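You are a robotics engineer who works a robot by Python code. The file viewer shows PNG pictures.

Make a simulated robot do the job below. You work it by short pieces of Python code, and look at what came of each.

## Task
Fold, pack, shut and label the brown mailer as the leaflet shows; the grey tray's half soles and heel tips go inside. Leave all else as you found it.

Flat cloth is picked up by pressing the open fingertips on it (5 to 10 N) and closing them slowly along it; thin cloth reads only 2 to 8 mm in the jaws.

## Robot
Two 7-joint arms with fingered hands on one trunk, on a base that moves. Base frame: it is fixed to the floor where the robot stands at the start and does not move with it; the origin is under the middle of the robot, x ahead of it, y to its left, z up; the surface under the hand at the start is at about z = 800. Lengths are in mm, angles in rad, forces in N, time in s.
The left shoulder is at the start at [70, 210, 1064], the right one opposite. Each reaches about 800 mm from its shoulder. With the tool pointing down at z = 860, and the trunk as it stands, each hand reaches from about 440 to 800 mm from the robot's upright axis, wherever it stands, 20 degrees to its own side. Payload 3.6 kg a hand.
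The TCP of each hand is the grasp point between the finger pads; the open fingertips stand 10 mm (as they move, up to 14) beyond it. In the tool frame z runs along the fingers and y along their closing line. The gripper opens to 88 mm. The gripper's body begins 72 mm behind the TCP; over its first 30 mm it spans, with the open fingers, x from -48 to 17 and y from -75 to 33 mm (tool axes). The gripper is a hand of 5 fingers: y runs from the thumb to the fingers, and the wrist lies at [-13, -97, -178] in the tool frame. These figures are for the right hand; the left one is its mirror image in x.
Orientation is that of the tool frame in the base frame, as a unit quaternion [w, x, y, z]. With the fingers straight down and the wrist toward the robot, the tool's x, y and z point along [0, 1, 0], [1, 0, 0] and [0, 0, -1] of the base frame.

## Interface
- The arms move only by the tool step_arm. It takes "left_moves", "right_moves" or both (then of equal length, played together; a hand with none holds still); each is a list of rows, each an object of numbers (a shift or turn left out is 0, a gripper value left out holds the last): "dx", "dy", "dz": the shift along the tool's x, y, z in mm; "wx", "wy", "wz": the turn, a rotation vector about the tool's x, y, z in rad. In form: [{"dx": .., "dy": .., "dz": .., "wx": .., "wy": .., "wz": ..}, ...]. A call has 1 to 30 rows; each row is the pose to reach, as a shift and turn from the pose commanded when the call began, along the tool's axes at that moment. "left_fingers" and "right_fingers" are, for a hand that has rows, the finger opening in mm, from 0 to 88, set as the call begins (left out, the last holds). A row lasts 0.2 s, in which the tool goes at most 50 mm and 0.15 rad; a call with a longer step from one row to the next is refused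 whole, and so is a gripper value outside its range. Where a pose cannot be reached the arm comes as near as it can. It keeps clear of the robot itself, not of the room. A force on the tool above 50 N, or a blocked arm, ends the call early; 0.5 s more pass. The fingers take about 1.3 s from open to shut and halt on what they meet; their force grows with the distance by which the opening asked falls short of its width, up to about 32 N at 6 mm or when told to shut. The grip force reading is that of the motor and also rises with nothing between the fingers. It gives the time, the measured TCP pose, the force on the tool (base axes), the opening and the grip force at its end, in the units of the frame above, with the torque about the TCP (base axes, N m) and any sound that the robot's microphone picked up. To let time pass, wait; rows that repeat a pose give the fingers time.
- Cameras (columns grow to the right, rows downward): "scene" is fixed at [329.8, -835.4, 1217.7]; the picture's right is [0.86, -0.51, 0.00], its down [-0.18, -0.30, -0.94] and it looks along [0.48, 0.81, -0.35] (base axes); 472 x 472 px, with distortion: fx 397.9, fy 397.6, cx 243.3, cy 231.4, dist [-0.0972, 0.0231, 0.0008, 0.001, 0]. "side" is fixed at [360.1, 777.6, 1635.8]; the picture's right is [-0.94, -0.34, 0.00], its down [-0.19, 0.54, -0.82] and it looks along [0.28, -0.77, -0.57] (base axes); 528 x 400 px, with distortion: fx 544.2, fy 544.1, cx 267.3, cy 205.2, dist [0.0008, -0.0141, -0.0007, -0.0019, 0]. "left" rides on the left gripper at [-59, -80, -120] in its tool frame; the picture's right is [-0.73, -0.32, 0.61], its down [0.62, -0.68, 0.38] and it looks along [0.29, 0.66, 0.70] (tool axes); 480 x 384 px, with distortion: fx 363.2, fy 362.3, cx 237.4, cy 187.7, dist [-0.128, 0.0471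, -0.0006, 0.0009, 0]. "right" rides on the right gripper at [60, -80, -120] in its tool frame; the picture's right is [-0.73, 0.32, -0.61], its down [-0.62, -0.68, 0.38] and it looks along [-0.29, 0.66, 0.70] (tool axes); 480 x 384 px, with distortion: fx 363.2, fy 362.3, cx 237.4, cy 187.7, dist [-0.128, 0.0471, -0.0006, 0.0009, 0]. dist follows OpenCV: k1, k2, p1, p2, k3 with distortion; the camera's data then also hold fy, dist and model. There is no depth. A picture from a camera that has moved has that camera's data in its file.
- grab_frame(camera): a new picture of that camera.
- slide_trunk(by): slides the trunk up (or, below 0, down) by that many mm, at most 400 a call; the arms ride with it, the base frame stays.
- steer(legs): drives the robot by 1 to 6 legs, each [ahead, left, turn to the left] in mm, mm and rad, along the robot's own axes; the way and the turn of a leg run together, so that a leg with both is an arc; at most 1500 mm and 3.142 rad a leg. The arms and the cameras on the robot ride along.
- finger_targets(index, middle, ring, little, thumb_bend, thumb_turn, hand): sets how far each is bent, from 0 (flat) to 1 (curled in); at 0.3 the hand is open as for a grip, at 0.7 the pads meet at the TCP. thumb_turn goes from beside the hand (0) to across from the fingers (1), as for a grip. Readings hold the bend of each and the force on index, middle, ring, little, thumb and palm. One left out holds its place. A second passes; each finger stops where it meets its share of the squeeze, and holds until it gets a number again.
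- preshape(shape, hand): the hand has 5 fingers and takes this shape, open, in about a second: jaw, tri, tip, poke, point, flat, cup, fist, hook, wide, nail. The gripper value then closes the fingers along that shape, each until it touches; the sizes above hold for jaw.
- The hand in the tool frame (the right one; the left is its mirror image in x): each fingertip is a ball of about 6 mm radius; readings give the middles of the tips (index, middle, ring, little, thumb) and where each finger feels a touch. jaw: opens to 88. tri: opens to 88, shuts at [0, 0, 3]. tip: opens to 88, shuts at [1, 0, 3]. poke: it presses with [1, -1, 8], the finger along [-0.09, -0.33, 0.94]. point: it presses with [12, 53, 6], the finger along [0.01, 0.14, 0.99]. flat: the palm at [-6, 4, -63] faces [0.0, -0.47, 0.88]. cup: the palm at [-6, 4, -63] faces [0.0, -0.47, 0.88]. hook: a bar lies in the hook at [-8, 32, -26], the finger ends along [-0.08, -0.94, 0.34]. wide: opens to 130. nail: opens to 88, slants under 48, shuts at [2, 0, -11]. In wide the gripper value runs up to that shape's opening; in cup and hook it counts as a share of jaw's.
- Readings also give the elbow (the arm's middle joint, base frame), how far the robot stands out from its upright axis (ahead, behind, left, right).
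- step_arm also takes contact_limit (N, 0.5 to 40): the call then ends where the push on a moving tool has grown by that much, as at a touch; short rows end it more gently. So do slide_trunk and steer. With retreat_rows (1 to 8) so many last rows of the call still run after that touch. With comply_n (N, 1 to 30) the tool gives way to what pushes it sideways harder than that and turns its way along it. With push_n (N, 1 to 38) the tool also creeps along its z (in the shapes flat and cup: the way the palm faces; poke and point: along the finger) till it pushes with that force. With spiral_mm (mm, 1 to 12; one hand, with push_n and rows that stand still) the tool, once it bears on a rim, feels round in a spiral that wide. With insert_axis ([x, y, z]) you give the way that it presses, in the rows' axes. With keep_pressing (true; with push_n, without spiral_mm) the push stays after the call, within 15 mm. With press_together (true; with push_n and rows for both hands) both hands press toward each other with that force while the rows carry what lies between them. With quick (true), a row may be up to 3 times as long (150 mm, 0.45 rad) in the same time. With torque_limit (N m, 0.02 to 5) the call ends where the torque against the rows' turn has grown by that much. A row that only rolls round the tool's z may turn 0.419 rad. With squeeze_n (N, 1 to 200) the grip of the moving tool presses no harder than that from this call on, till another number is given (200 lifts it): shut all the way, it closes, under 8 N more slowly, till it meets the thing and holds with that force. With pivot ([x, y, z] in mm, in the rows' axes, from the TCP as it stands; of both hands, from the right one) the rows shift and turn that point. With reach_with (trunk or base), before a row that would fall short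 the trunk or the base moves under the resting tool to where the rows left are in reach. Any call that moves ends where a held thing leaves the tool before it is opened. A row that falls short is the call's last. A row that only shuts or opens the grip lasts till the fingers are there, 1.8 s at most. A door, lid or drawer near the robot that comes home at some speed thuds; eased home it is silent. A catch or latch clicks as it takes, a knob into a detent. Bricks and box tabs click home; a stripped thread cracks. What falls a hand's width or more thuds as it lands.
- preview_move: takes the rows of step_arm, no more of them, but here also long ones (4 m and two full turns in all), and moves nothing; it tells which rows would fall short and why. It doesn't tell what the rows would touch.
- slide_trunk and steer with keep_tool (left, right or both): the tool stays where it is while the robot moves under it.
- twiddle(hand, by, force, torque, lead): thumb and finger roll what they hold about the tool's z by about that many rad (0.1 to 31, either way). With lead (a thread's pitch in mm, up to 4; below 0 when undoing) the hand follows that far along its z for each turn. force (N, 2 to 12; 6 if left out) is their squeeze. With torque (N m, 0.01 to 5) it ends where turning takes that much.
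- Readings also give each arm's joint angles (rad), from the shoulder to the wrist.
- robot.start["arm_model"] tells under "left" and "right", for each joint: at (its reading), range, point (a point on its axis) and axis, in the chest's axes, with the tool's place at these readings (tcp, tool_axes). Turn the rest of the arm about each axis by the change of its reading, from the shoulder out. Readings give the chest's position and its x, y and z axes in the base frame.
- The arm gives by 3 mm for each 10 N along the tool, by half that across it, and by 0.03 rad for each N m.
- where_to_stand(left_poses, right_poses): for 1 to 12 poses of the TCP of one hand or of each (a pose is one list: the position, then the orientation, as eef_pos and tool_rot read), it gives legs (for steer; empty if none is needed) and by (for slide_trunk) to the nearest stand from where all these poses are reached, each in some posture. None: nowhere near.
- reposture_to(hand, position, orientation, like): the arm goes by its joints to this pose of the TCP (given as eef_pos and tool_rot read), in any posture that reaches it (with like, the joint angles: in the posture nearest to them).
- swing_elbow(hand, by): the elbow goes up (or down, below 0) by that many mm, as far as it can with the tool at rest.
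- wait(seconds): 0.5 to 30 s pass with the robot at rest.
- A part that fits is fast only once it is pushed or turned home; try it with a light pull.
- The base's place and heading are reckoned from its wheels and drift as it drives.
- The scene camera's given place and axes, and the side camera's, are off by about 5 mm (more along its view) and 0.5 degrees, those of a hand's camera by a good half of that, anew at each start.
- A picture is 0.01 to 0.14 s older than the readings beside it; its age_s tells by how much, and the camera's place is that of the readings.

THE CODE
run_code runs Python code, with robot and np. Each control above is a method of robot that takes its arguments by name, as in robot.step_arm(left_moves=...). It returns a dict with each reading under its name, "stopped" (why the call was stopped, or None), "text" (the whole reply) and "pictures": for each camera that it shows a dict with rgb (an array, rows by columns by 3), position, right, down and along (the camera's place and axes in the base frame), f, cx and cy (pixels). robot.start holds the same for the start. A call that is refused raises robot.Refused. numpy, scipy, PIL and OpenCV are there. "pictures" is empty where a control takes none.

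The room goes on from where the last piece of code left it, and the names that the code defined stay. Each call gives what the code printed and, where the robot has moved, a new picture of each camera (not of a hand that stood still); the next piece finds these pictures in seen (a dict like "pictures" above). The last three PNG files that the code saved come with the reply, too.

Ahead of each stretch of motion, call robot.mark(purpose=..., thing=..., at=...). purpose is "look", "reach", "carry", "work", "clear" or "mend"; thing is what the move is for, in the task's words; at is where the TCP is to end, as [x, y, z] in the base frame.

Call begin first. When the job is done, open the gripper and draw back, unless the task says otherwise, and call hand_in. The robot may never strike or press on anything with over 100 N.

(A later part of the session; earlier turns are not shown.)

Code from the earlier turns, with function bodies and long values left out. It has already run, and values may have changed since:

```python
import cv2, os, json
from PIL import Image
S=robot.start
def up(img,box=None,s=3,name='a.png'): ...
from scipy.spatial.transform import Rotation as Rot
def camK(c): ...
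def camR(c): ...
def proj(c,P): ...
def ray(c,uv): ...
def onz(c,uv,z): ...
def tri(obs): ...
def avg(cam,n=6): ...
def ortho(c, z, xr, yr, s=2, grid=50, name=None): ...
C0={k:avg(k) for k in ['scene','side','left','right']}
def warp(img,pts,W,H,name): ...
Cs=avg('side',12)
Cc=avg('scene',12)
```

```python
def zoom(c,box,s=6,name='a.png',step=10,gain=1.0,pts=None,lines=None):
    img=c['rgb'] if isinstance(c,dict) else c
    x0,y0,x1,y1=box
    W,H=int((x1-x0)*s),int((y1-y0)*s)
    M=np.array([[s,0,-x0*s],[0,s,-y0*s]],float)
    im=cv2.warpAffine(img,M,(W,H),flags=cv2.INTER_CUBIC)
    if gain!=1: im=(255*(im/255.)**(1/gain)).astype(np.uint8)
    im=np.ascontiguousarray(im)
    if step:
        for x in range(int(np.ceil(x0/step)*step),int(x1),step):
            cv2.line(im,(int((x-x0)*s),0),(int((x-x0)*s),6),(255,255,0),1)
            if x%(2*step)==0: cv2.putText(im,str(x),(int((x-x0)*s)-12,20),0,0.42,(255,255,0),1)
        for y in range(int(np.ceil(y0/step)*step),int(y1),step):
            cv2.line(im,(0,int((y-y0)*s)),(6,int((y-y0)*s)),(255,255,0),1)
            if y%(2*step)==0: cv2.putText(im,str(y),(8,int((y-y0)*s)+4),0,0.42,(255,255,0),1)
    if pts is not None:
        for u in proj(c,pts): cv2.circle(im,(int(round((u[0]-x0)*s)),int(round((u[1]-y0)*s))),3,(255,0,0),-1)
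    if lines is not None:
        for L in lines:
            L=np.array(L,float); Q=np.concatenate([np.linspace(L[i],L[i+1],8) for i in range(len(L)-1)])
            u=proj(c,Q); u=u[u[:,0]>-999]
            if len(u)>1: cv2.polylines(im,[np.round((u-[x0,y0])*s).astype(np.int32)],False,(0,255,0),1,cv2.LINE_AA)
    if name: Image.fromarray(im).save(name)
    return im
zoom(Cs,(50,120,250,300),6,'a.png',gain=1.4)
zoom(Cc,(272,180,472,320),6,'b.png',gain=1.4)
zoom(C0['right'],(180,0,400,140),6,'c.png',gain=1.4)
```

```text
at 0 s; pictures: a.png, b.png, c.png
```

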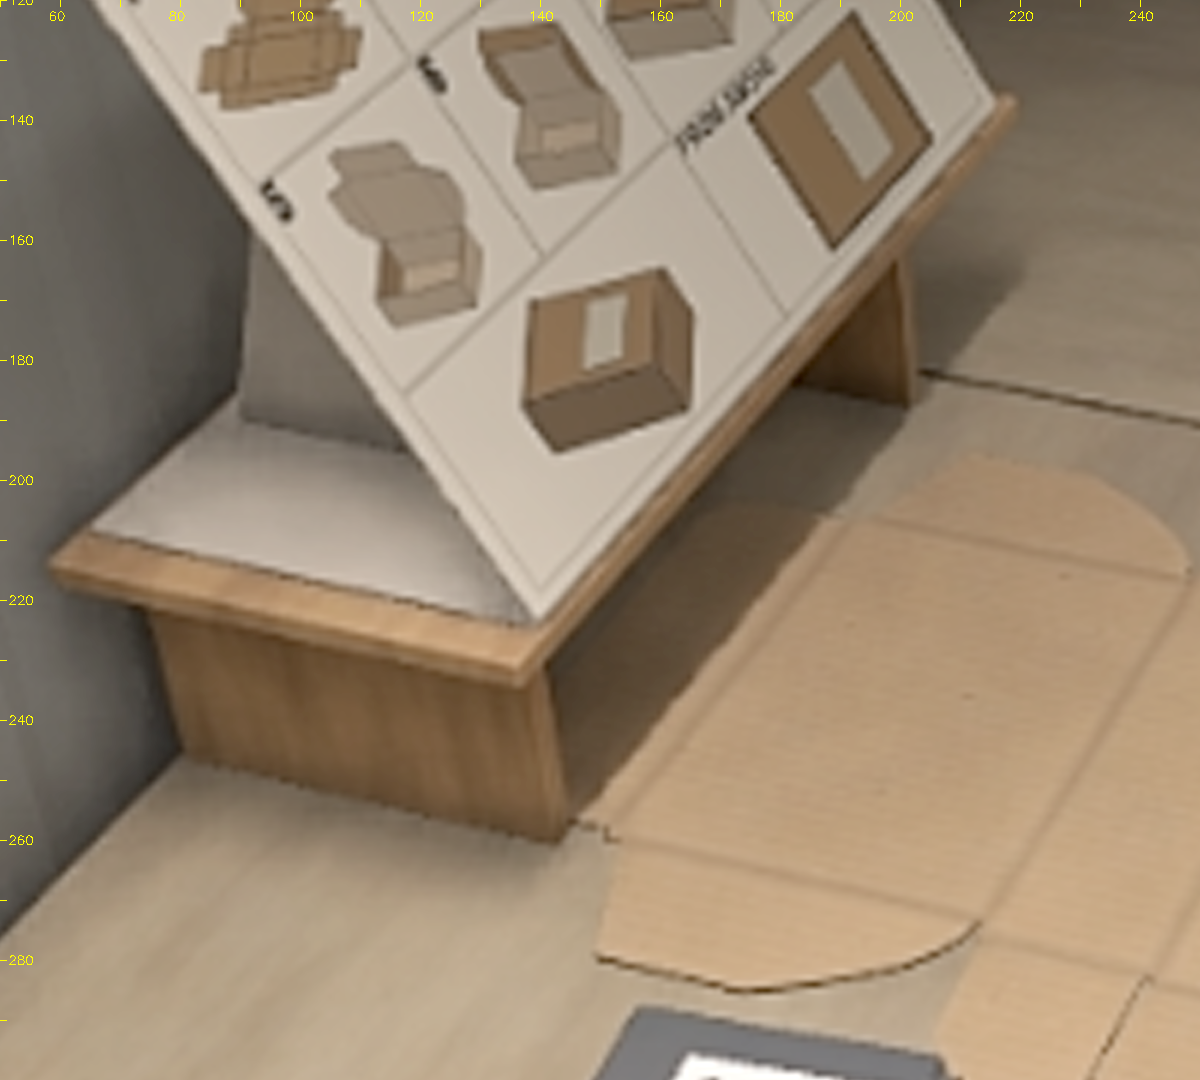

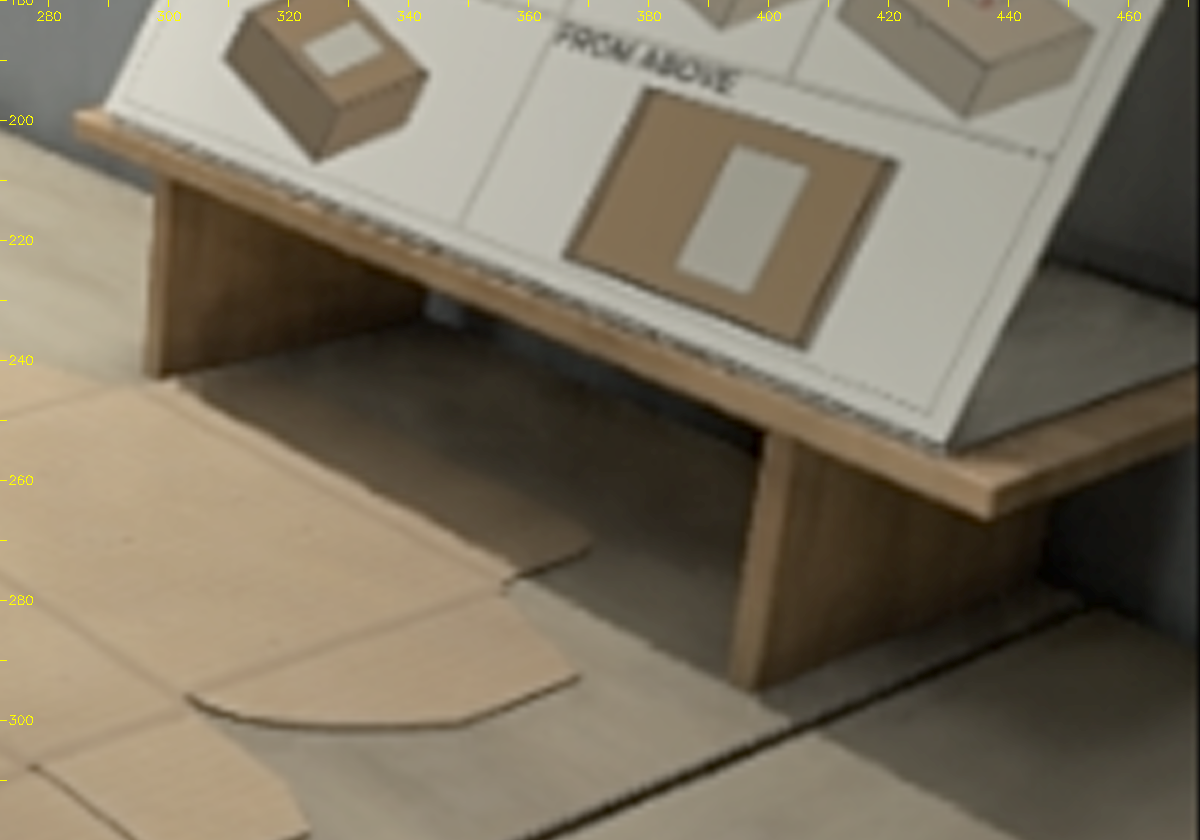

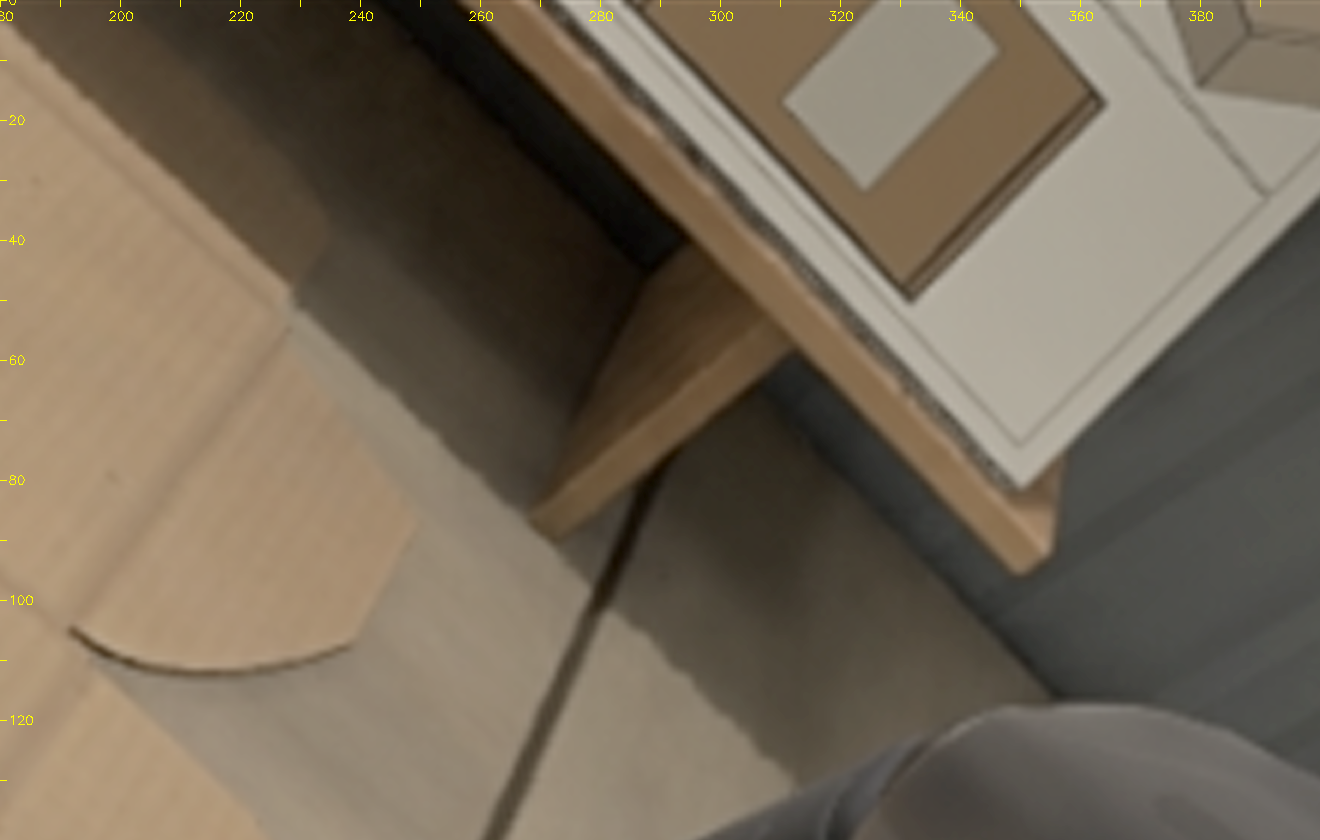

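```python
np.set_printoptions(precision=1,suppress=True,linewidth=160)
R0=C0['right']; L0=C0['left']
def z6(box,p,s=6): return np.array([box[0]+p[0]/s,box[1]+p[1]/s])
bs=(50,120);bc=(272,180);br=(180,0)
print('shelf FL top',tri([(Cs,z6(bs,(520,667))),(Cc,z6(bc,(77,116)))]))
print('shelf FR top',tri([(Cs,z6(bs,(1017,100))),(Cc,z6(bc,(993,489))),(R0,z6(br,(1052,551)))]))
print('shelf FR bot',tri([(Cc,z6(bc,(989,519))),(R0,z6(br,(1020,575)))]))
print('leg R',tri([(Cs,z6(bs,(910,408))),(Cc,z6(bc,(728,678))),(R0,z6(br,(531,518)))]))
print('speck',tri([(Cs,z6(bs,(968,696))),(Cc,z6(bc,(127,539)))]))
print('wing corner',tri([(Cs,z6(bs,(975,452))),(Cc,z6(bc,(580,677))),(R0,z6(br,(420,520)))]))
print('flap corner',onz(R0,z6(br,(330,222)),803),onz(Cc,z6(bc,(592,548)),803))
def fromortho(c,x,y,z=802): return proj(c,[x,y,z])[0]
print(tri([(Cc,fromortho(Cc,691,-282)),(R0,fromortho(R0,691,-288.5)),(Cs,fromortho(Cs,683.5,-293))]))
print(tri([(Cc,fromortho(Cc,688,-38)),(L0,fromortho(L0,680.5,-49.5)),(Cs,fromortho(Cs,678.5,-52.5))]))
print(tri([(Cc,fromortho(Cc,599.5,-38)),(L0,fromortho(L0,594,-52)),(Cs,fromortho(Cs,591.5,-55))]))
zoom(L0,(230,20,480,340),4,'a.png')
zoom(R0,(0,90,270,340),4.5,'b.png')
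zoom(Cs,(120,250,330,380),6,'c.png')
```

```text
shelf FL top (array([945. ,  -7.4, 919.9]), [array([-0.9, -1.4]), array([-0.9,  1. ])])
shelf FR top (array([ 952.6, -463.4,  920.8]), [array([-0.9, -0.4]), array([-1.2, -0.6]), array([0. , 2.2])])
shelf FR bot (array([ 958.4, -463.2,  908.9]), [array([ 0.1, -0.4]), array([-0.3,  0.3])])
leg R (array([ 970.9, -368.1,  803.9]), [array([-0.8, -0.7]), array([-0.9,  0. ]), array([-0.2,  1.2])])
speck (array([ 852.1, -175.7,  805.8]), [array([-0.6, -0.7]), array([-0.7,  0.7])])
wing corner (array([ 925.4, -340.4,  805.9]), [array([-1. , -0.4]), array([-1. , -0.5]), array([0.1, 2. ])])
flap corner [[1016.  -267.5  803. ]] [[1011.3 -269.8  803. ]]
(array([ 684.8, -288.4,  807.1]), [array([-0.9,  0.2]), array([-0.6,  1.3]), array([-1. , -0.7])])
(array([679.3, -49.5, 806.3]), [array([-1.3,  1. ]), array([-0.8, -1.4]), array([-0.8, -0.6])])
(array([592.2, -51.1, 807.6]), [array([-1.1,  0.8]), array([-1. , -0.5]), array([-0.8, -0.8])])
at 0 s; pictures: a.png, b.png, c.png
```

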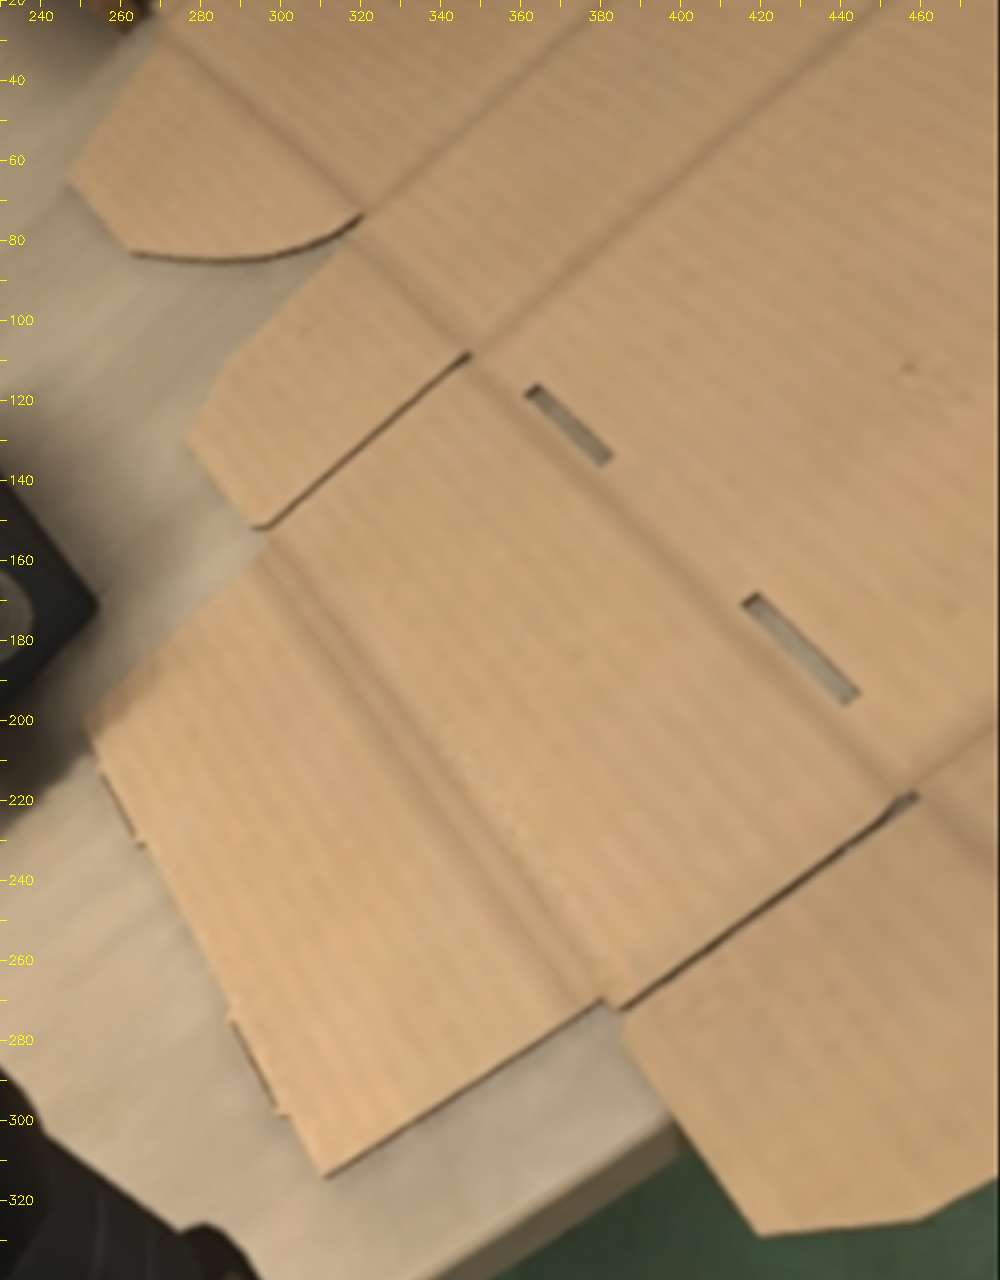

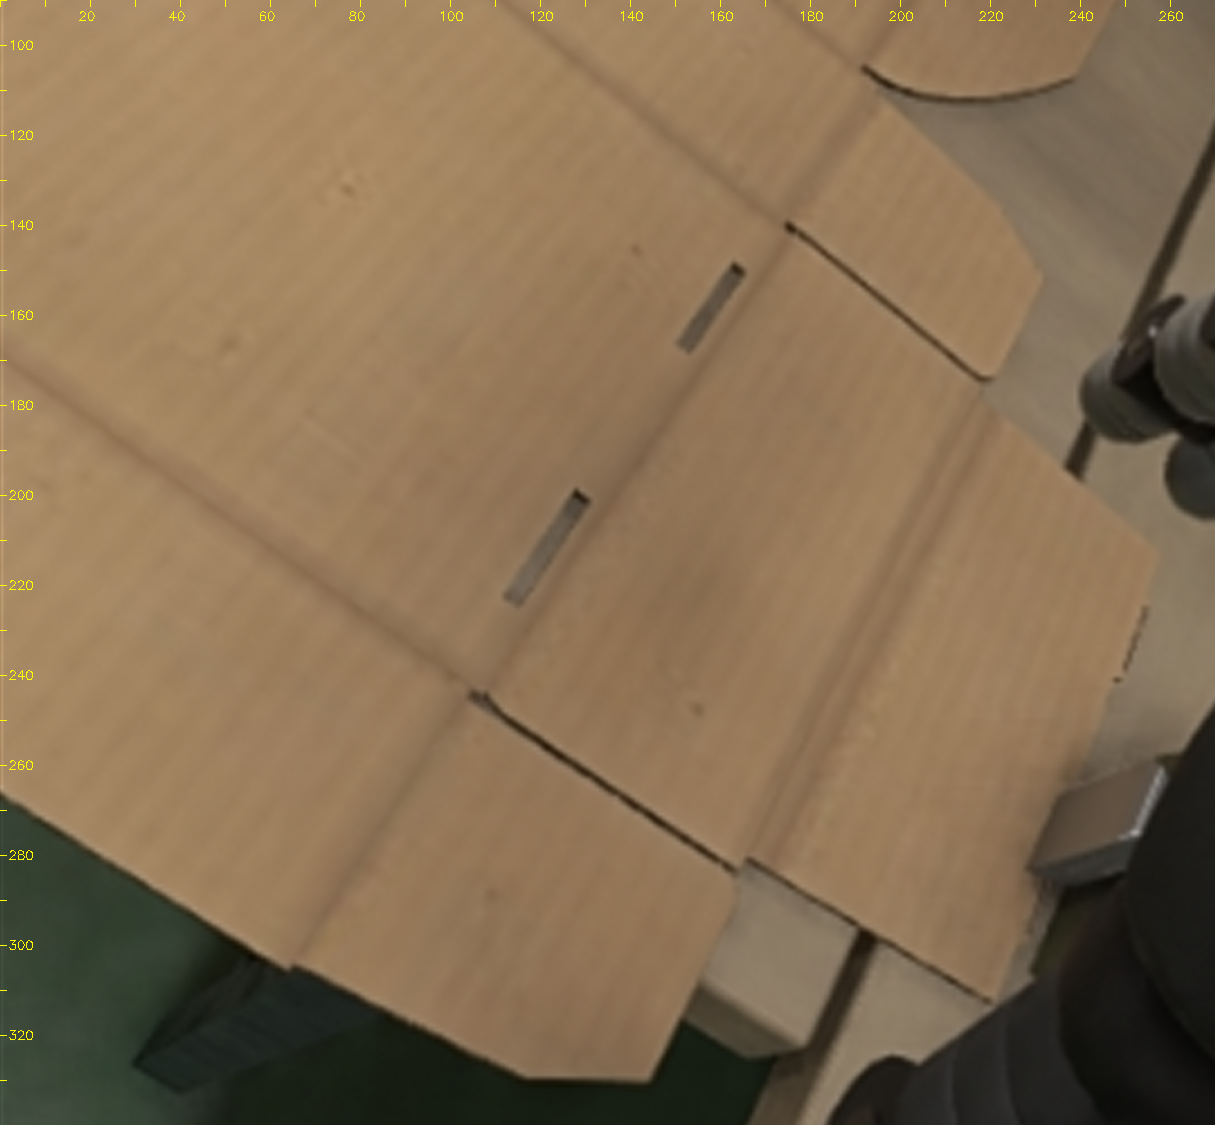

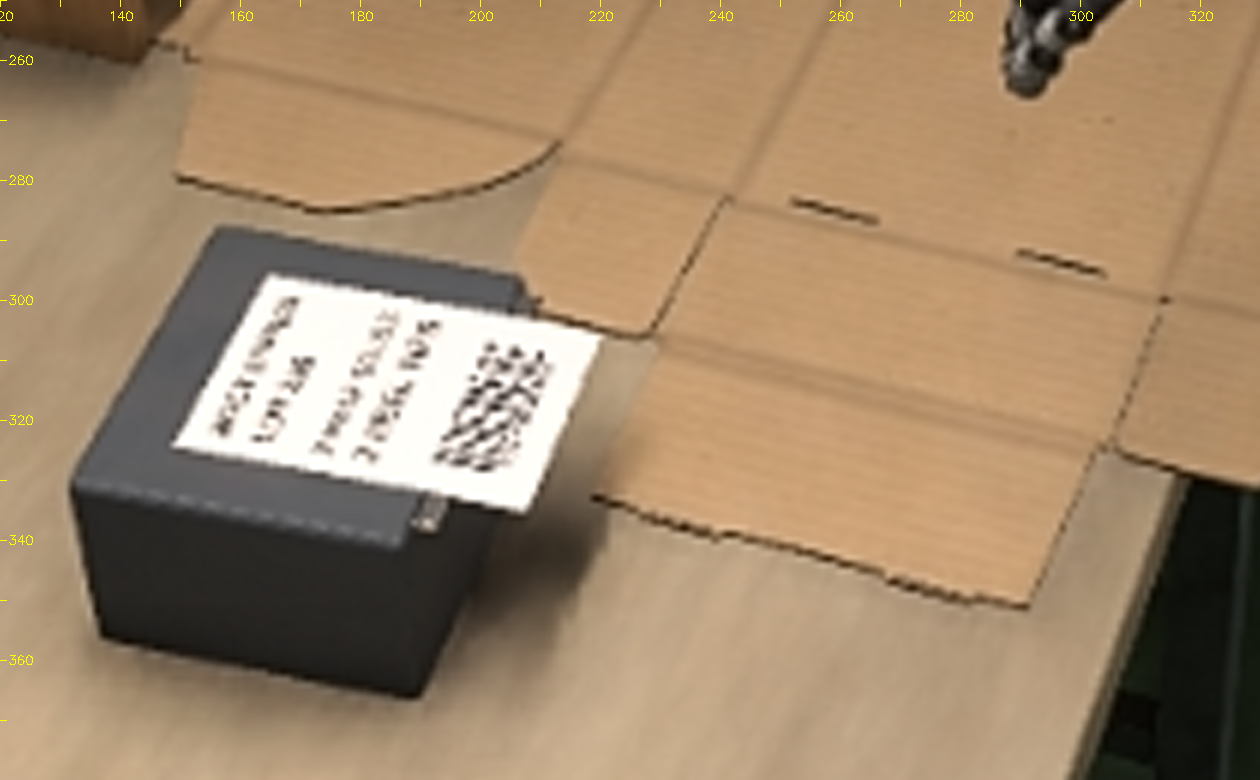

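```python
ortho(L0,805,(470,1000),(-200,130),2.5,grid=50,name='a.png')
ortho(R0,805,(470,1030),(-480,-130),2.5,grid=50,name='b.png')
ortho(Cc,805,(470,1030),(-480,130),2.2,grid=50,name='c.png')
```

```text
at 0 s; pictures: a.png, b.png, c.png
```

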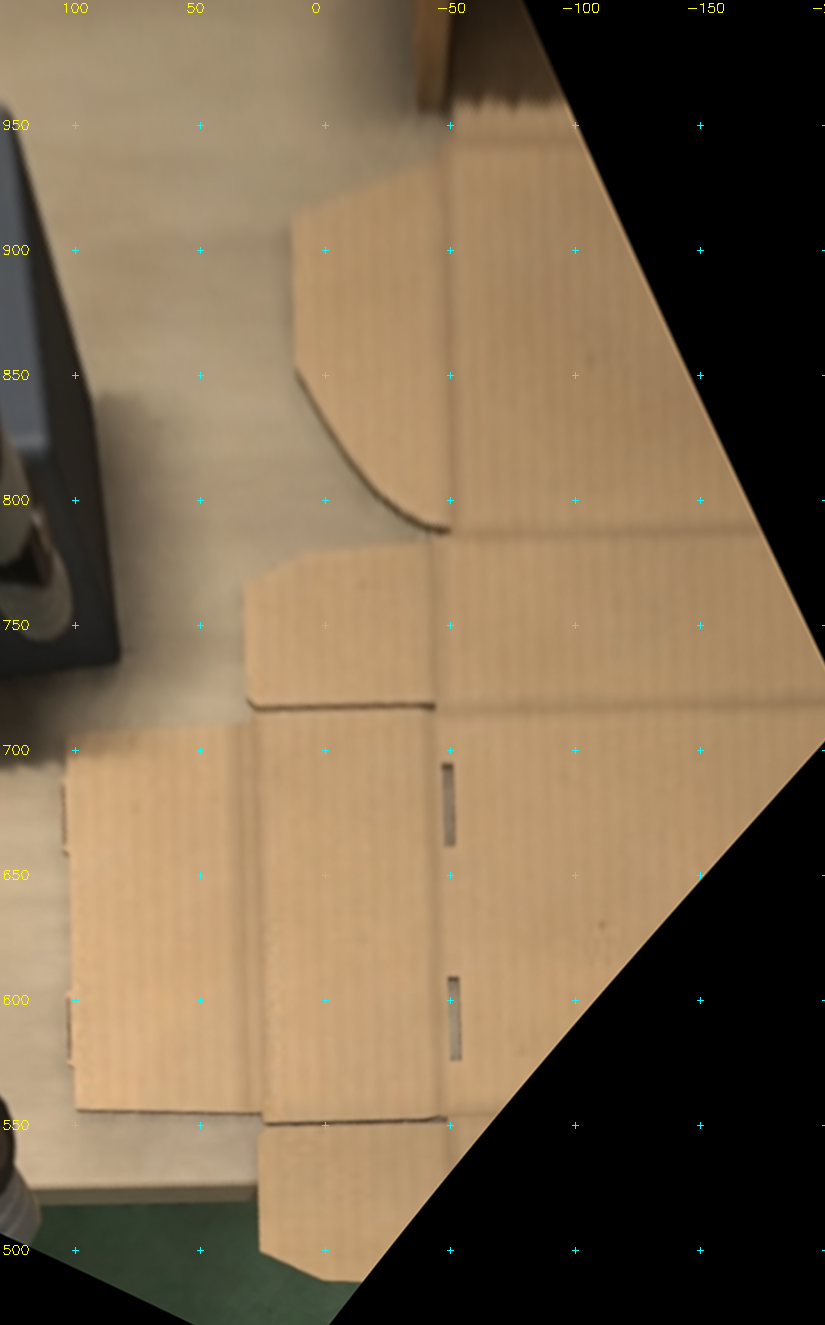

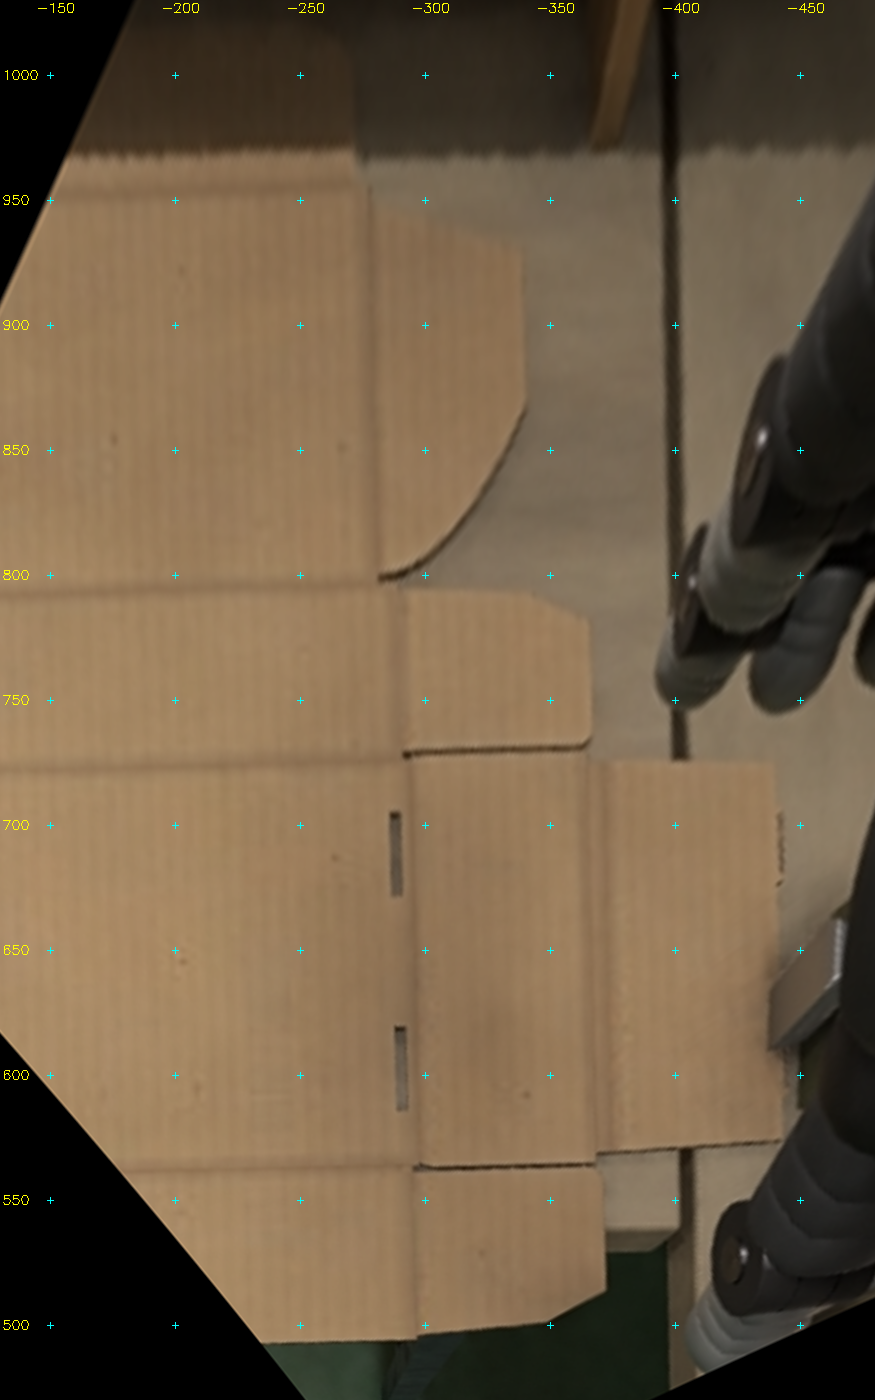

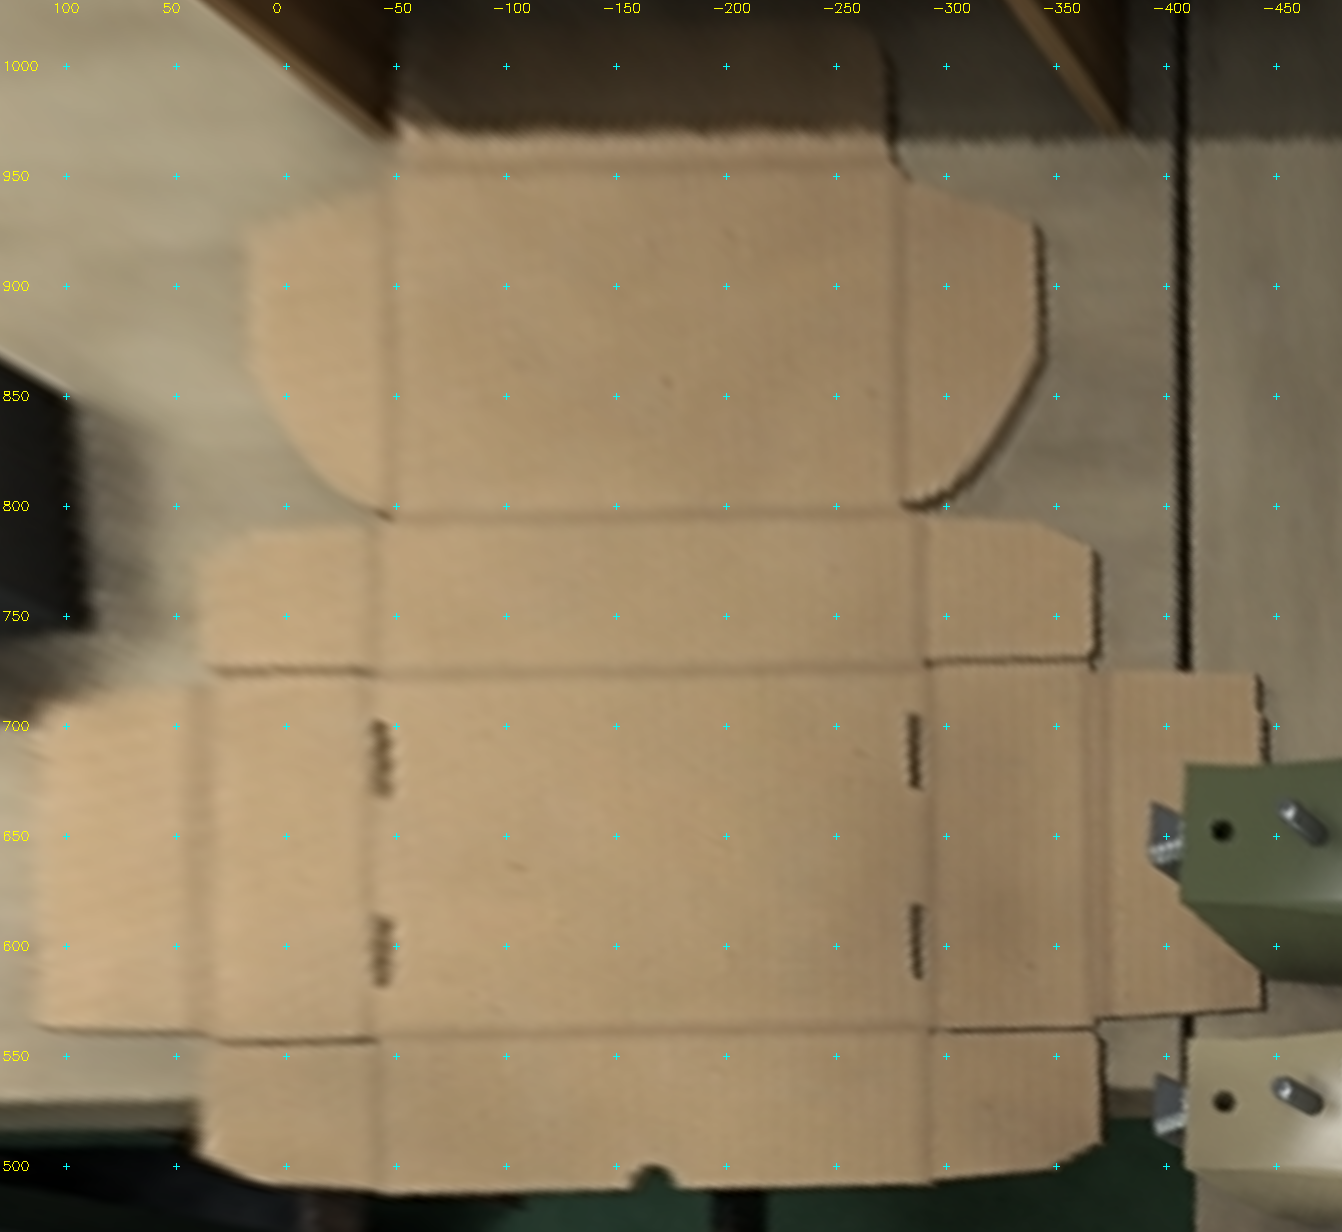

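```python
from scipy.optimize import least_squares
AM=S['arm_model']
def q2R(q): return Rot.from_quat([q[1],q[2],q[3],q[0]]).as_matrix()
def R2q(R):
    x,y,z,w=Rot.from_matrix(R).as_quat(); return [float(w),float(x),float(y),float(z)]
def rv(v): return Rot.from_rotvec(v).as_matrix()
def Rx(d): return rv([np.radians(d),0,0])
def Ry(d): return rv([0,np.radians(d),0])
def Rz(d): return rv([0,0,np.radians(d)])
def rod(a,t):
    K=np.array([[0,-a[2],a[1]],[a[2],0,-a[0]],[-a[1],a[0],0]]); return np.eye(3)+np.sin(t)*K+(1-np.cos(t))*K@K
ARM={h:dict(at=np.array(AM[h]['at']),pt=np.array(AM[h]['point']),ax=np.array([np.array(a)/np.linalg.norm(a) for a in AM[h]['axis']]),tcp=np.array(AM[h]['tcp']),R=Rot.from_matrix(np.array(AM[h]['tool_axes']).T).as_matrix(),rg=np.array(AM[h]['range'])) for h in ['left','right']}
ST=S
def chest(st=None):
    st=st or ST
    return np.array(st['chest position'],float),np.array(st['chest axes'],float).T
def fk(h,q,ch=None):
    A=ARM[h]; R=np.eye(3); t=np.zeros(3); pts=[]; axs=[]
    for i in range(7):
        pts.append(R@A['pt'][i]+t); axs.append(R@A['ax'][i])
        Ri=rod(A['ax'][i],q[i]-A['at'][i]); t=t+R@(A['pt'][i]-Ri@A['pt'][i]); R=R@Ri
    cp,cR=ch or chest()
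    return cp+cR@(R@A['tcp']+t),cR@R@A['R'],cp+np.array(pts)@cR.T,np.array(axs)@cR.T
def ik(h,p,R,q0,ch=None,it=60):
    A=ARM[h]; q=np.array(q0,float); lo=A['rg'][:,0]+.03; hi=A['rg'][:,1]-.03; q=np.clip(q,lo,hi)
    for k in range(it):
        P,Rm,pts,axs=fk(h,q,ch)
        e=np.r_[(p-P)/300,Rot.from_matrix(R@Rm.T).as_rotvec()]
        if np.linalg.norm(e)<1e-3: break
        J=np.vstack([np.cross(axs,P-pts).T/300,axs.T]); free=np.ones(7,bool)
        for _ in range(3):
            Jf=J*free; dq=Jf.T@np.linalg.solve(Jf@Jf.T+2e-3*np.eye(6),e)
            bad=((q>=hi-1e-6)&(dq>0))|((q<=lo+1e-6)&(dq<0))
            if not bad.any(): break
            free&=~bad
        dq*=min(1,0.4/max(1e-9,abs(dq).max())); q=np.clip(q+dq,lo,hi)
    P,Rm,pts,_=fk(h,q,ch)
    return q,np.linalg.norm(p-P),np.degrees(Rot.from_matrix(R@Rm.T).magnitude()),pts
RD=np.array([[0,1,0],[1,0,0],[0,0,-1.]]).T
for h in ['left','right']:
    P,Rm,pts,_=fk(h,S[h+'_joint angles']); print(P,S[h+'_eef_pos'],pts)
zoom(Cc,(0,30,230,250),5,'a.png',gain=1.8)
zoom(Cs,(270,60,480,300),5,'b.png',gain=1.8)
zoom(R0,(140,100,480,384),3.5,'c.png',gain=1.8)
```

```text
[523.9  44.7 993.9] [526.3, 44.3, 992.7] [[  70.6  142.5 1063.9]
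 [  70.6  210.5 1063.9]
 [ 144.9  255.2 1094.7]
 [ 332.6  334.4 1168.5]
 [ 380.9  249.9 1176.2]
 [ 426.7   57.3 1171.5]
 [ 459.9   57.4 1127.7]]
[ 492.9 -313.3 1025.5] [494.2, -315.2, 1025.5] [[  70.6 -142.2 1063.9]
 [  70.6 -210.1 1064. ]
 [  80.5 -280.7 1122.1]
 [ 132.5 -441.  1258.4]
 [ 226.8 -416.7 1252.3]
 [ 395.9 -325.9 1203.3]
 [ 428.9 -326.  1159.4]]
at 0 s; pictures: a.png, b.png, c.png
```

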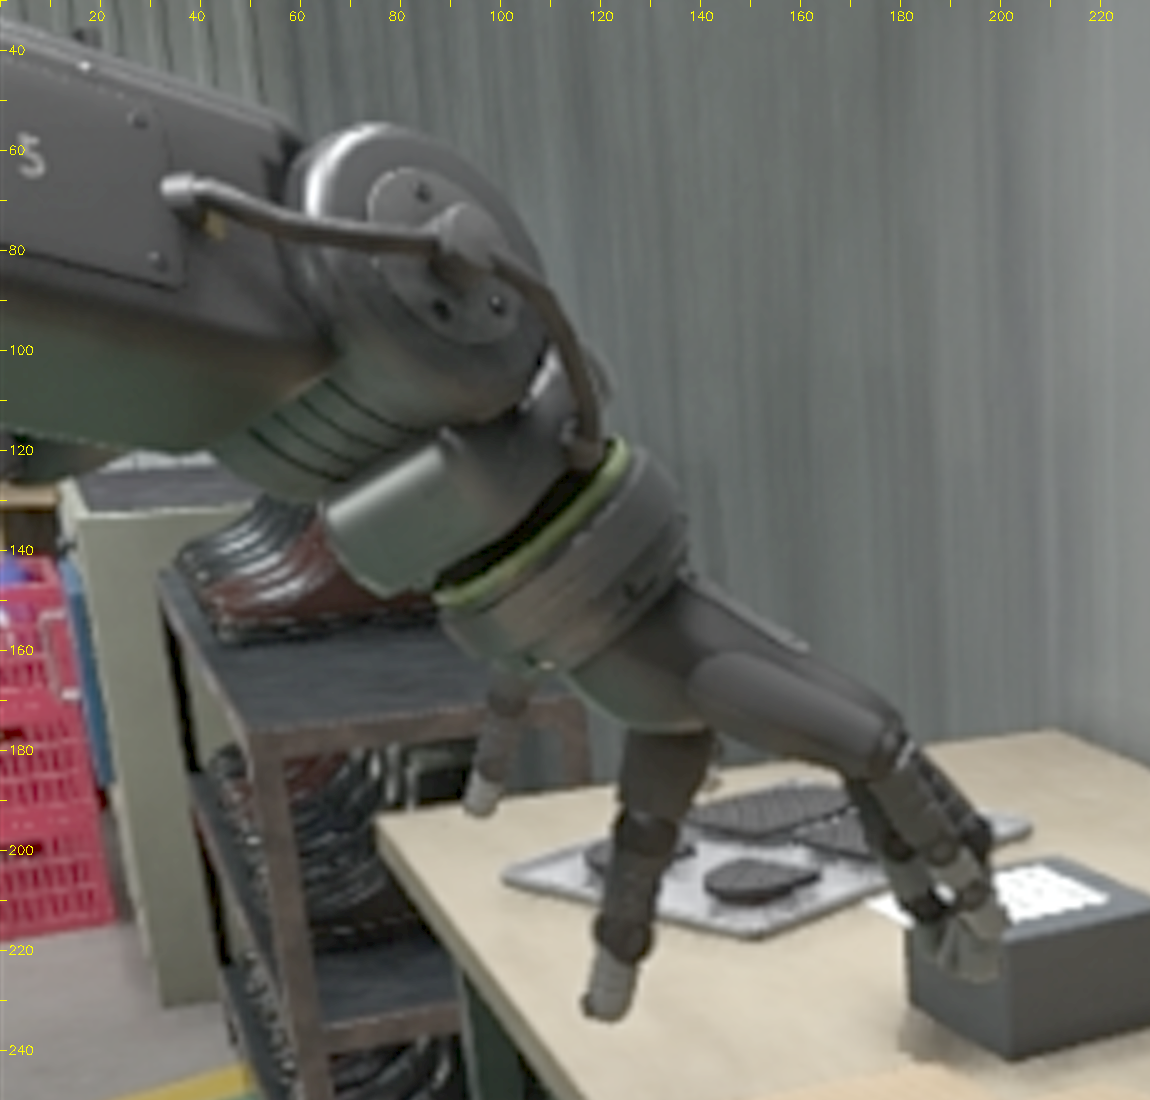

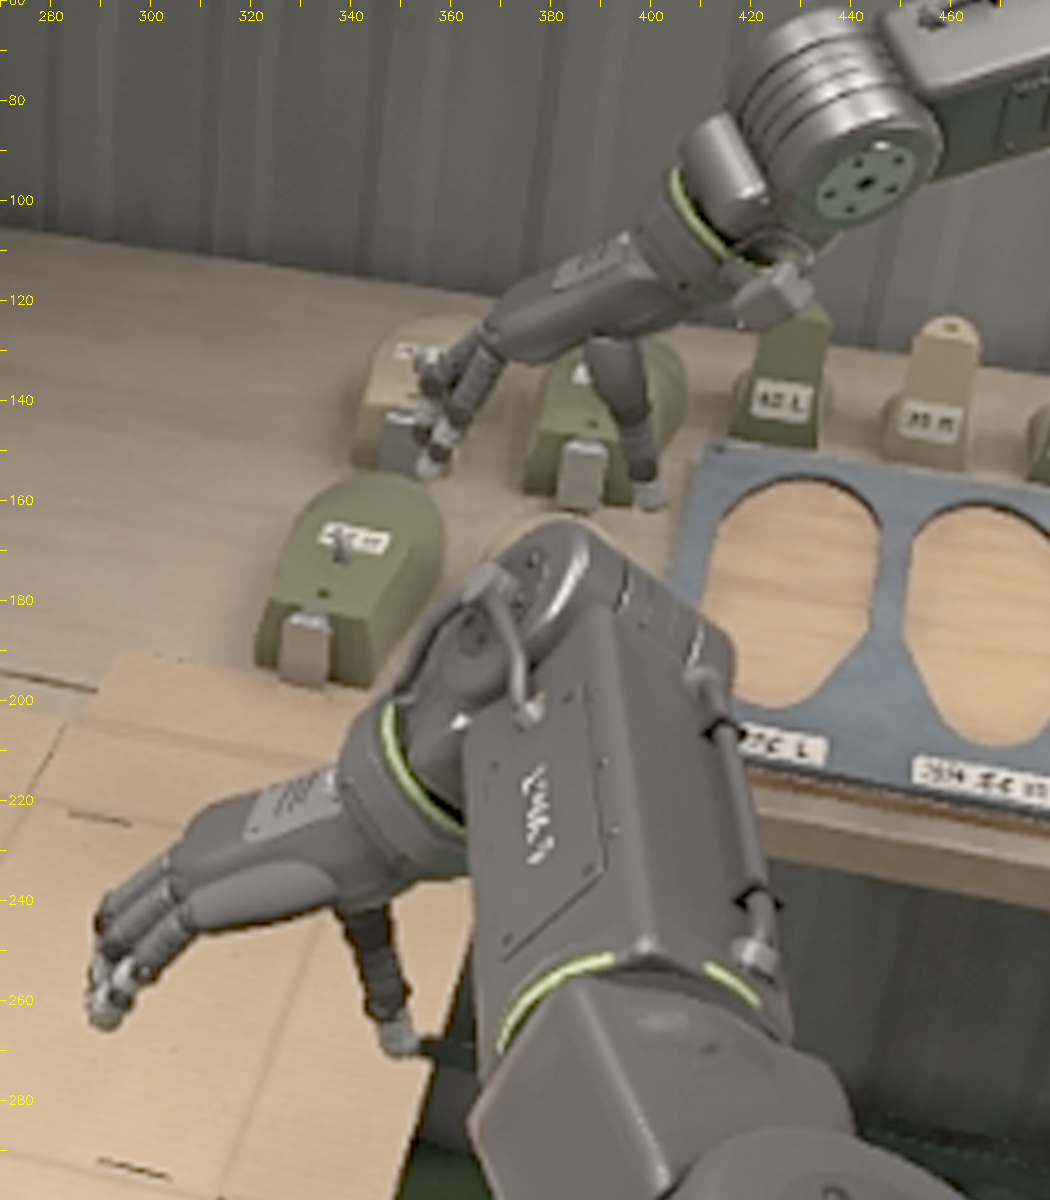

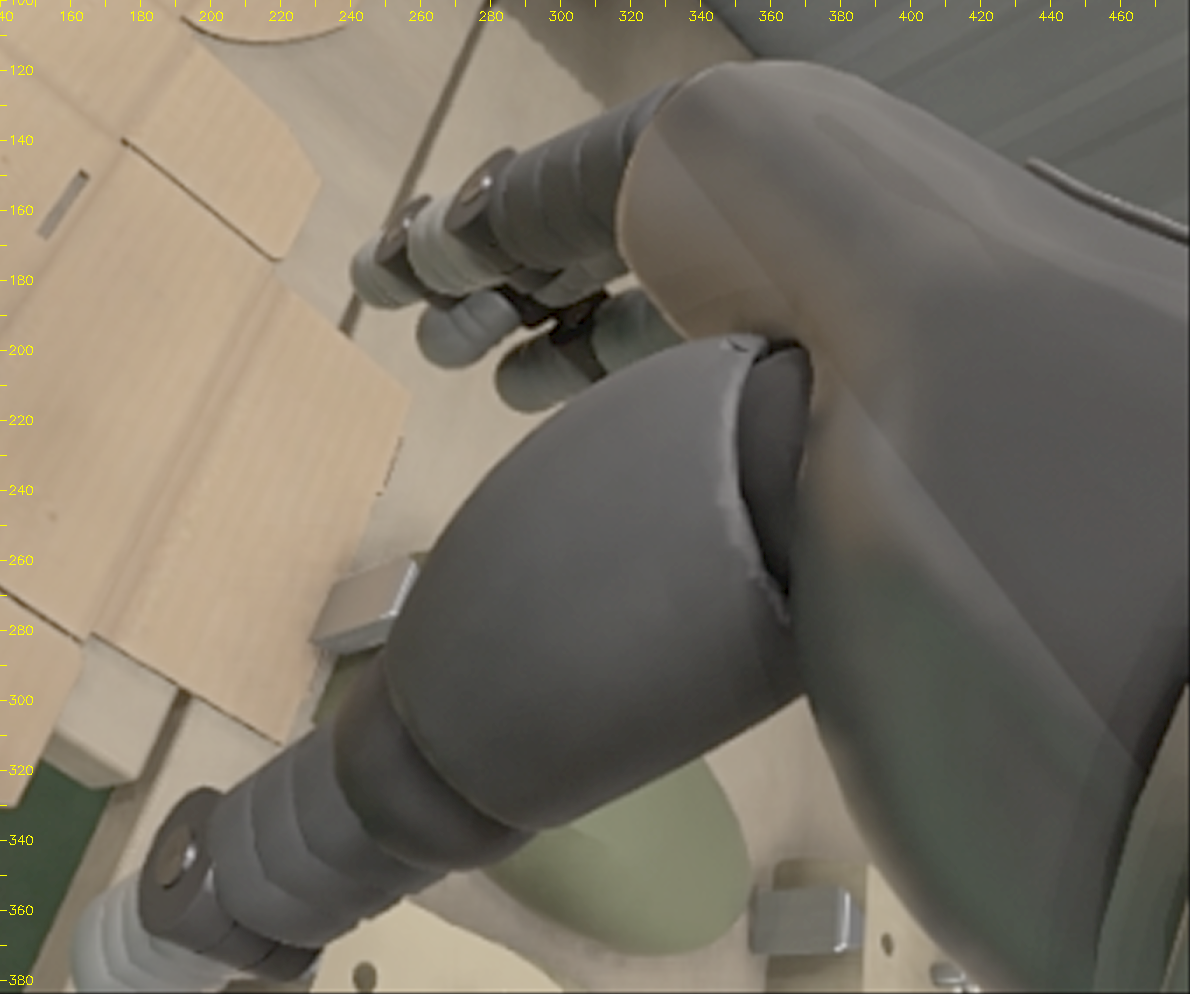

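```python
def planeview(c,o,a,b,ar,br,s=4,grid=20,name=None,gain=1.8):
    # image right = a, down = b
    A=np.arange(ar[0],ar[1],1/s); B=np.arange(br[0],br[1],1/s)
    BB,AA=np.meshgrid(B,A,indexing='ij')
    P=np.array(o)+AA.reshape(-1,1)*np.array(a)+BB.reshape(-1,1)*np.array(b)
    uv=proj(c,P).astype(np.float32)
    im=cv2.remap(c['rgb'],uv[:,0].reshape(AA.shape),uv[:,1].reshape(AA.shape),cv2.INTER_CUBIC)
    im=np.ascontiguousarray((255*(im/255.)**(1/gain)).astype(np.uint8))
    for x in range(int(np.ceil(ar[0]/grid)*grid),int(ar[1]),grid):
        cv2.putText(im,str(x),(int((x-ar[0])*s)-12,12),0,0.42,(255,255,0),1)
        for y in range(int(np.ceil(br[0]/grid)*grid),int(br[1]),grid):
            cv2.drawMarker(im,(int(round((x-ar[0])*s)),int(round((y-br[0])*s))),(0,255,255),cv2.MARKER_CROSS,5,1)
    for y in range(int(np.ceil(br[0]/grid)*grid),int(br[1]),grid): cv2.putText(im,str(y),(2,int((y-br[0])*s)+4),0,0.42,(255,255,0),1)
    if name: Image.fromarray(im).save(name)
    return im
pr=np.array(S['right_eef_pos'])
planeview(Cc,pr+[0,-10,0],[1,0,0],[0,0,-1],(-170,90),(-240,30),name='a.png')
planeview(Cs,pr+[0,0,0],[1,0,0],[0,0,-1],(-170,90),(-240,30),name='b.png')
planeview(R0,pr+[0,5,0],[1,0,0],[0,0,-1],(-100,90),(-130,30),s=6,name='c.png')
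```

```text
at 0 s; pictures: a.png, b.png, c.png
```

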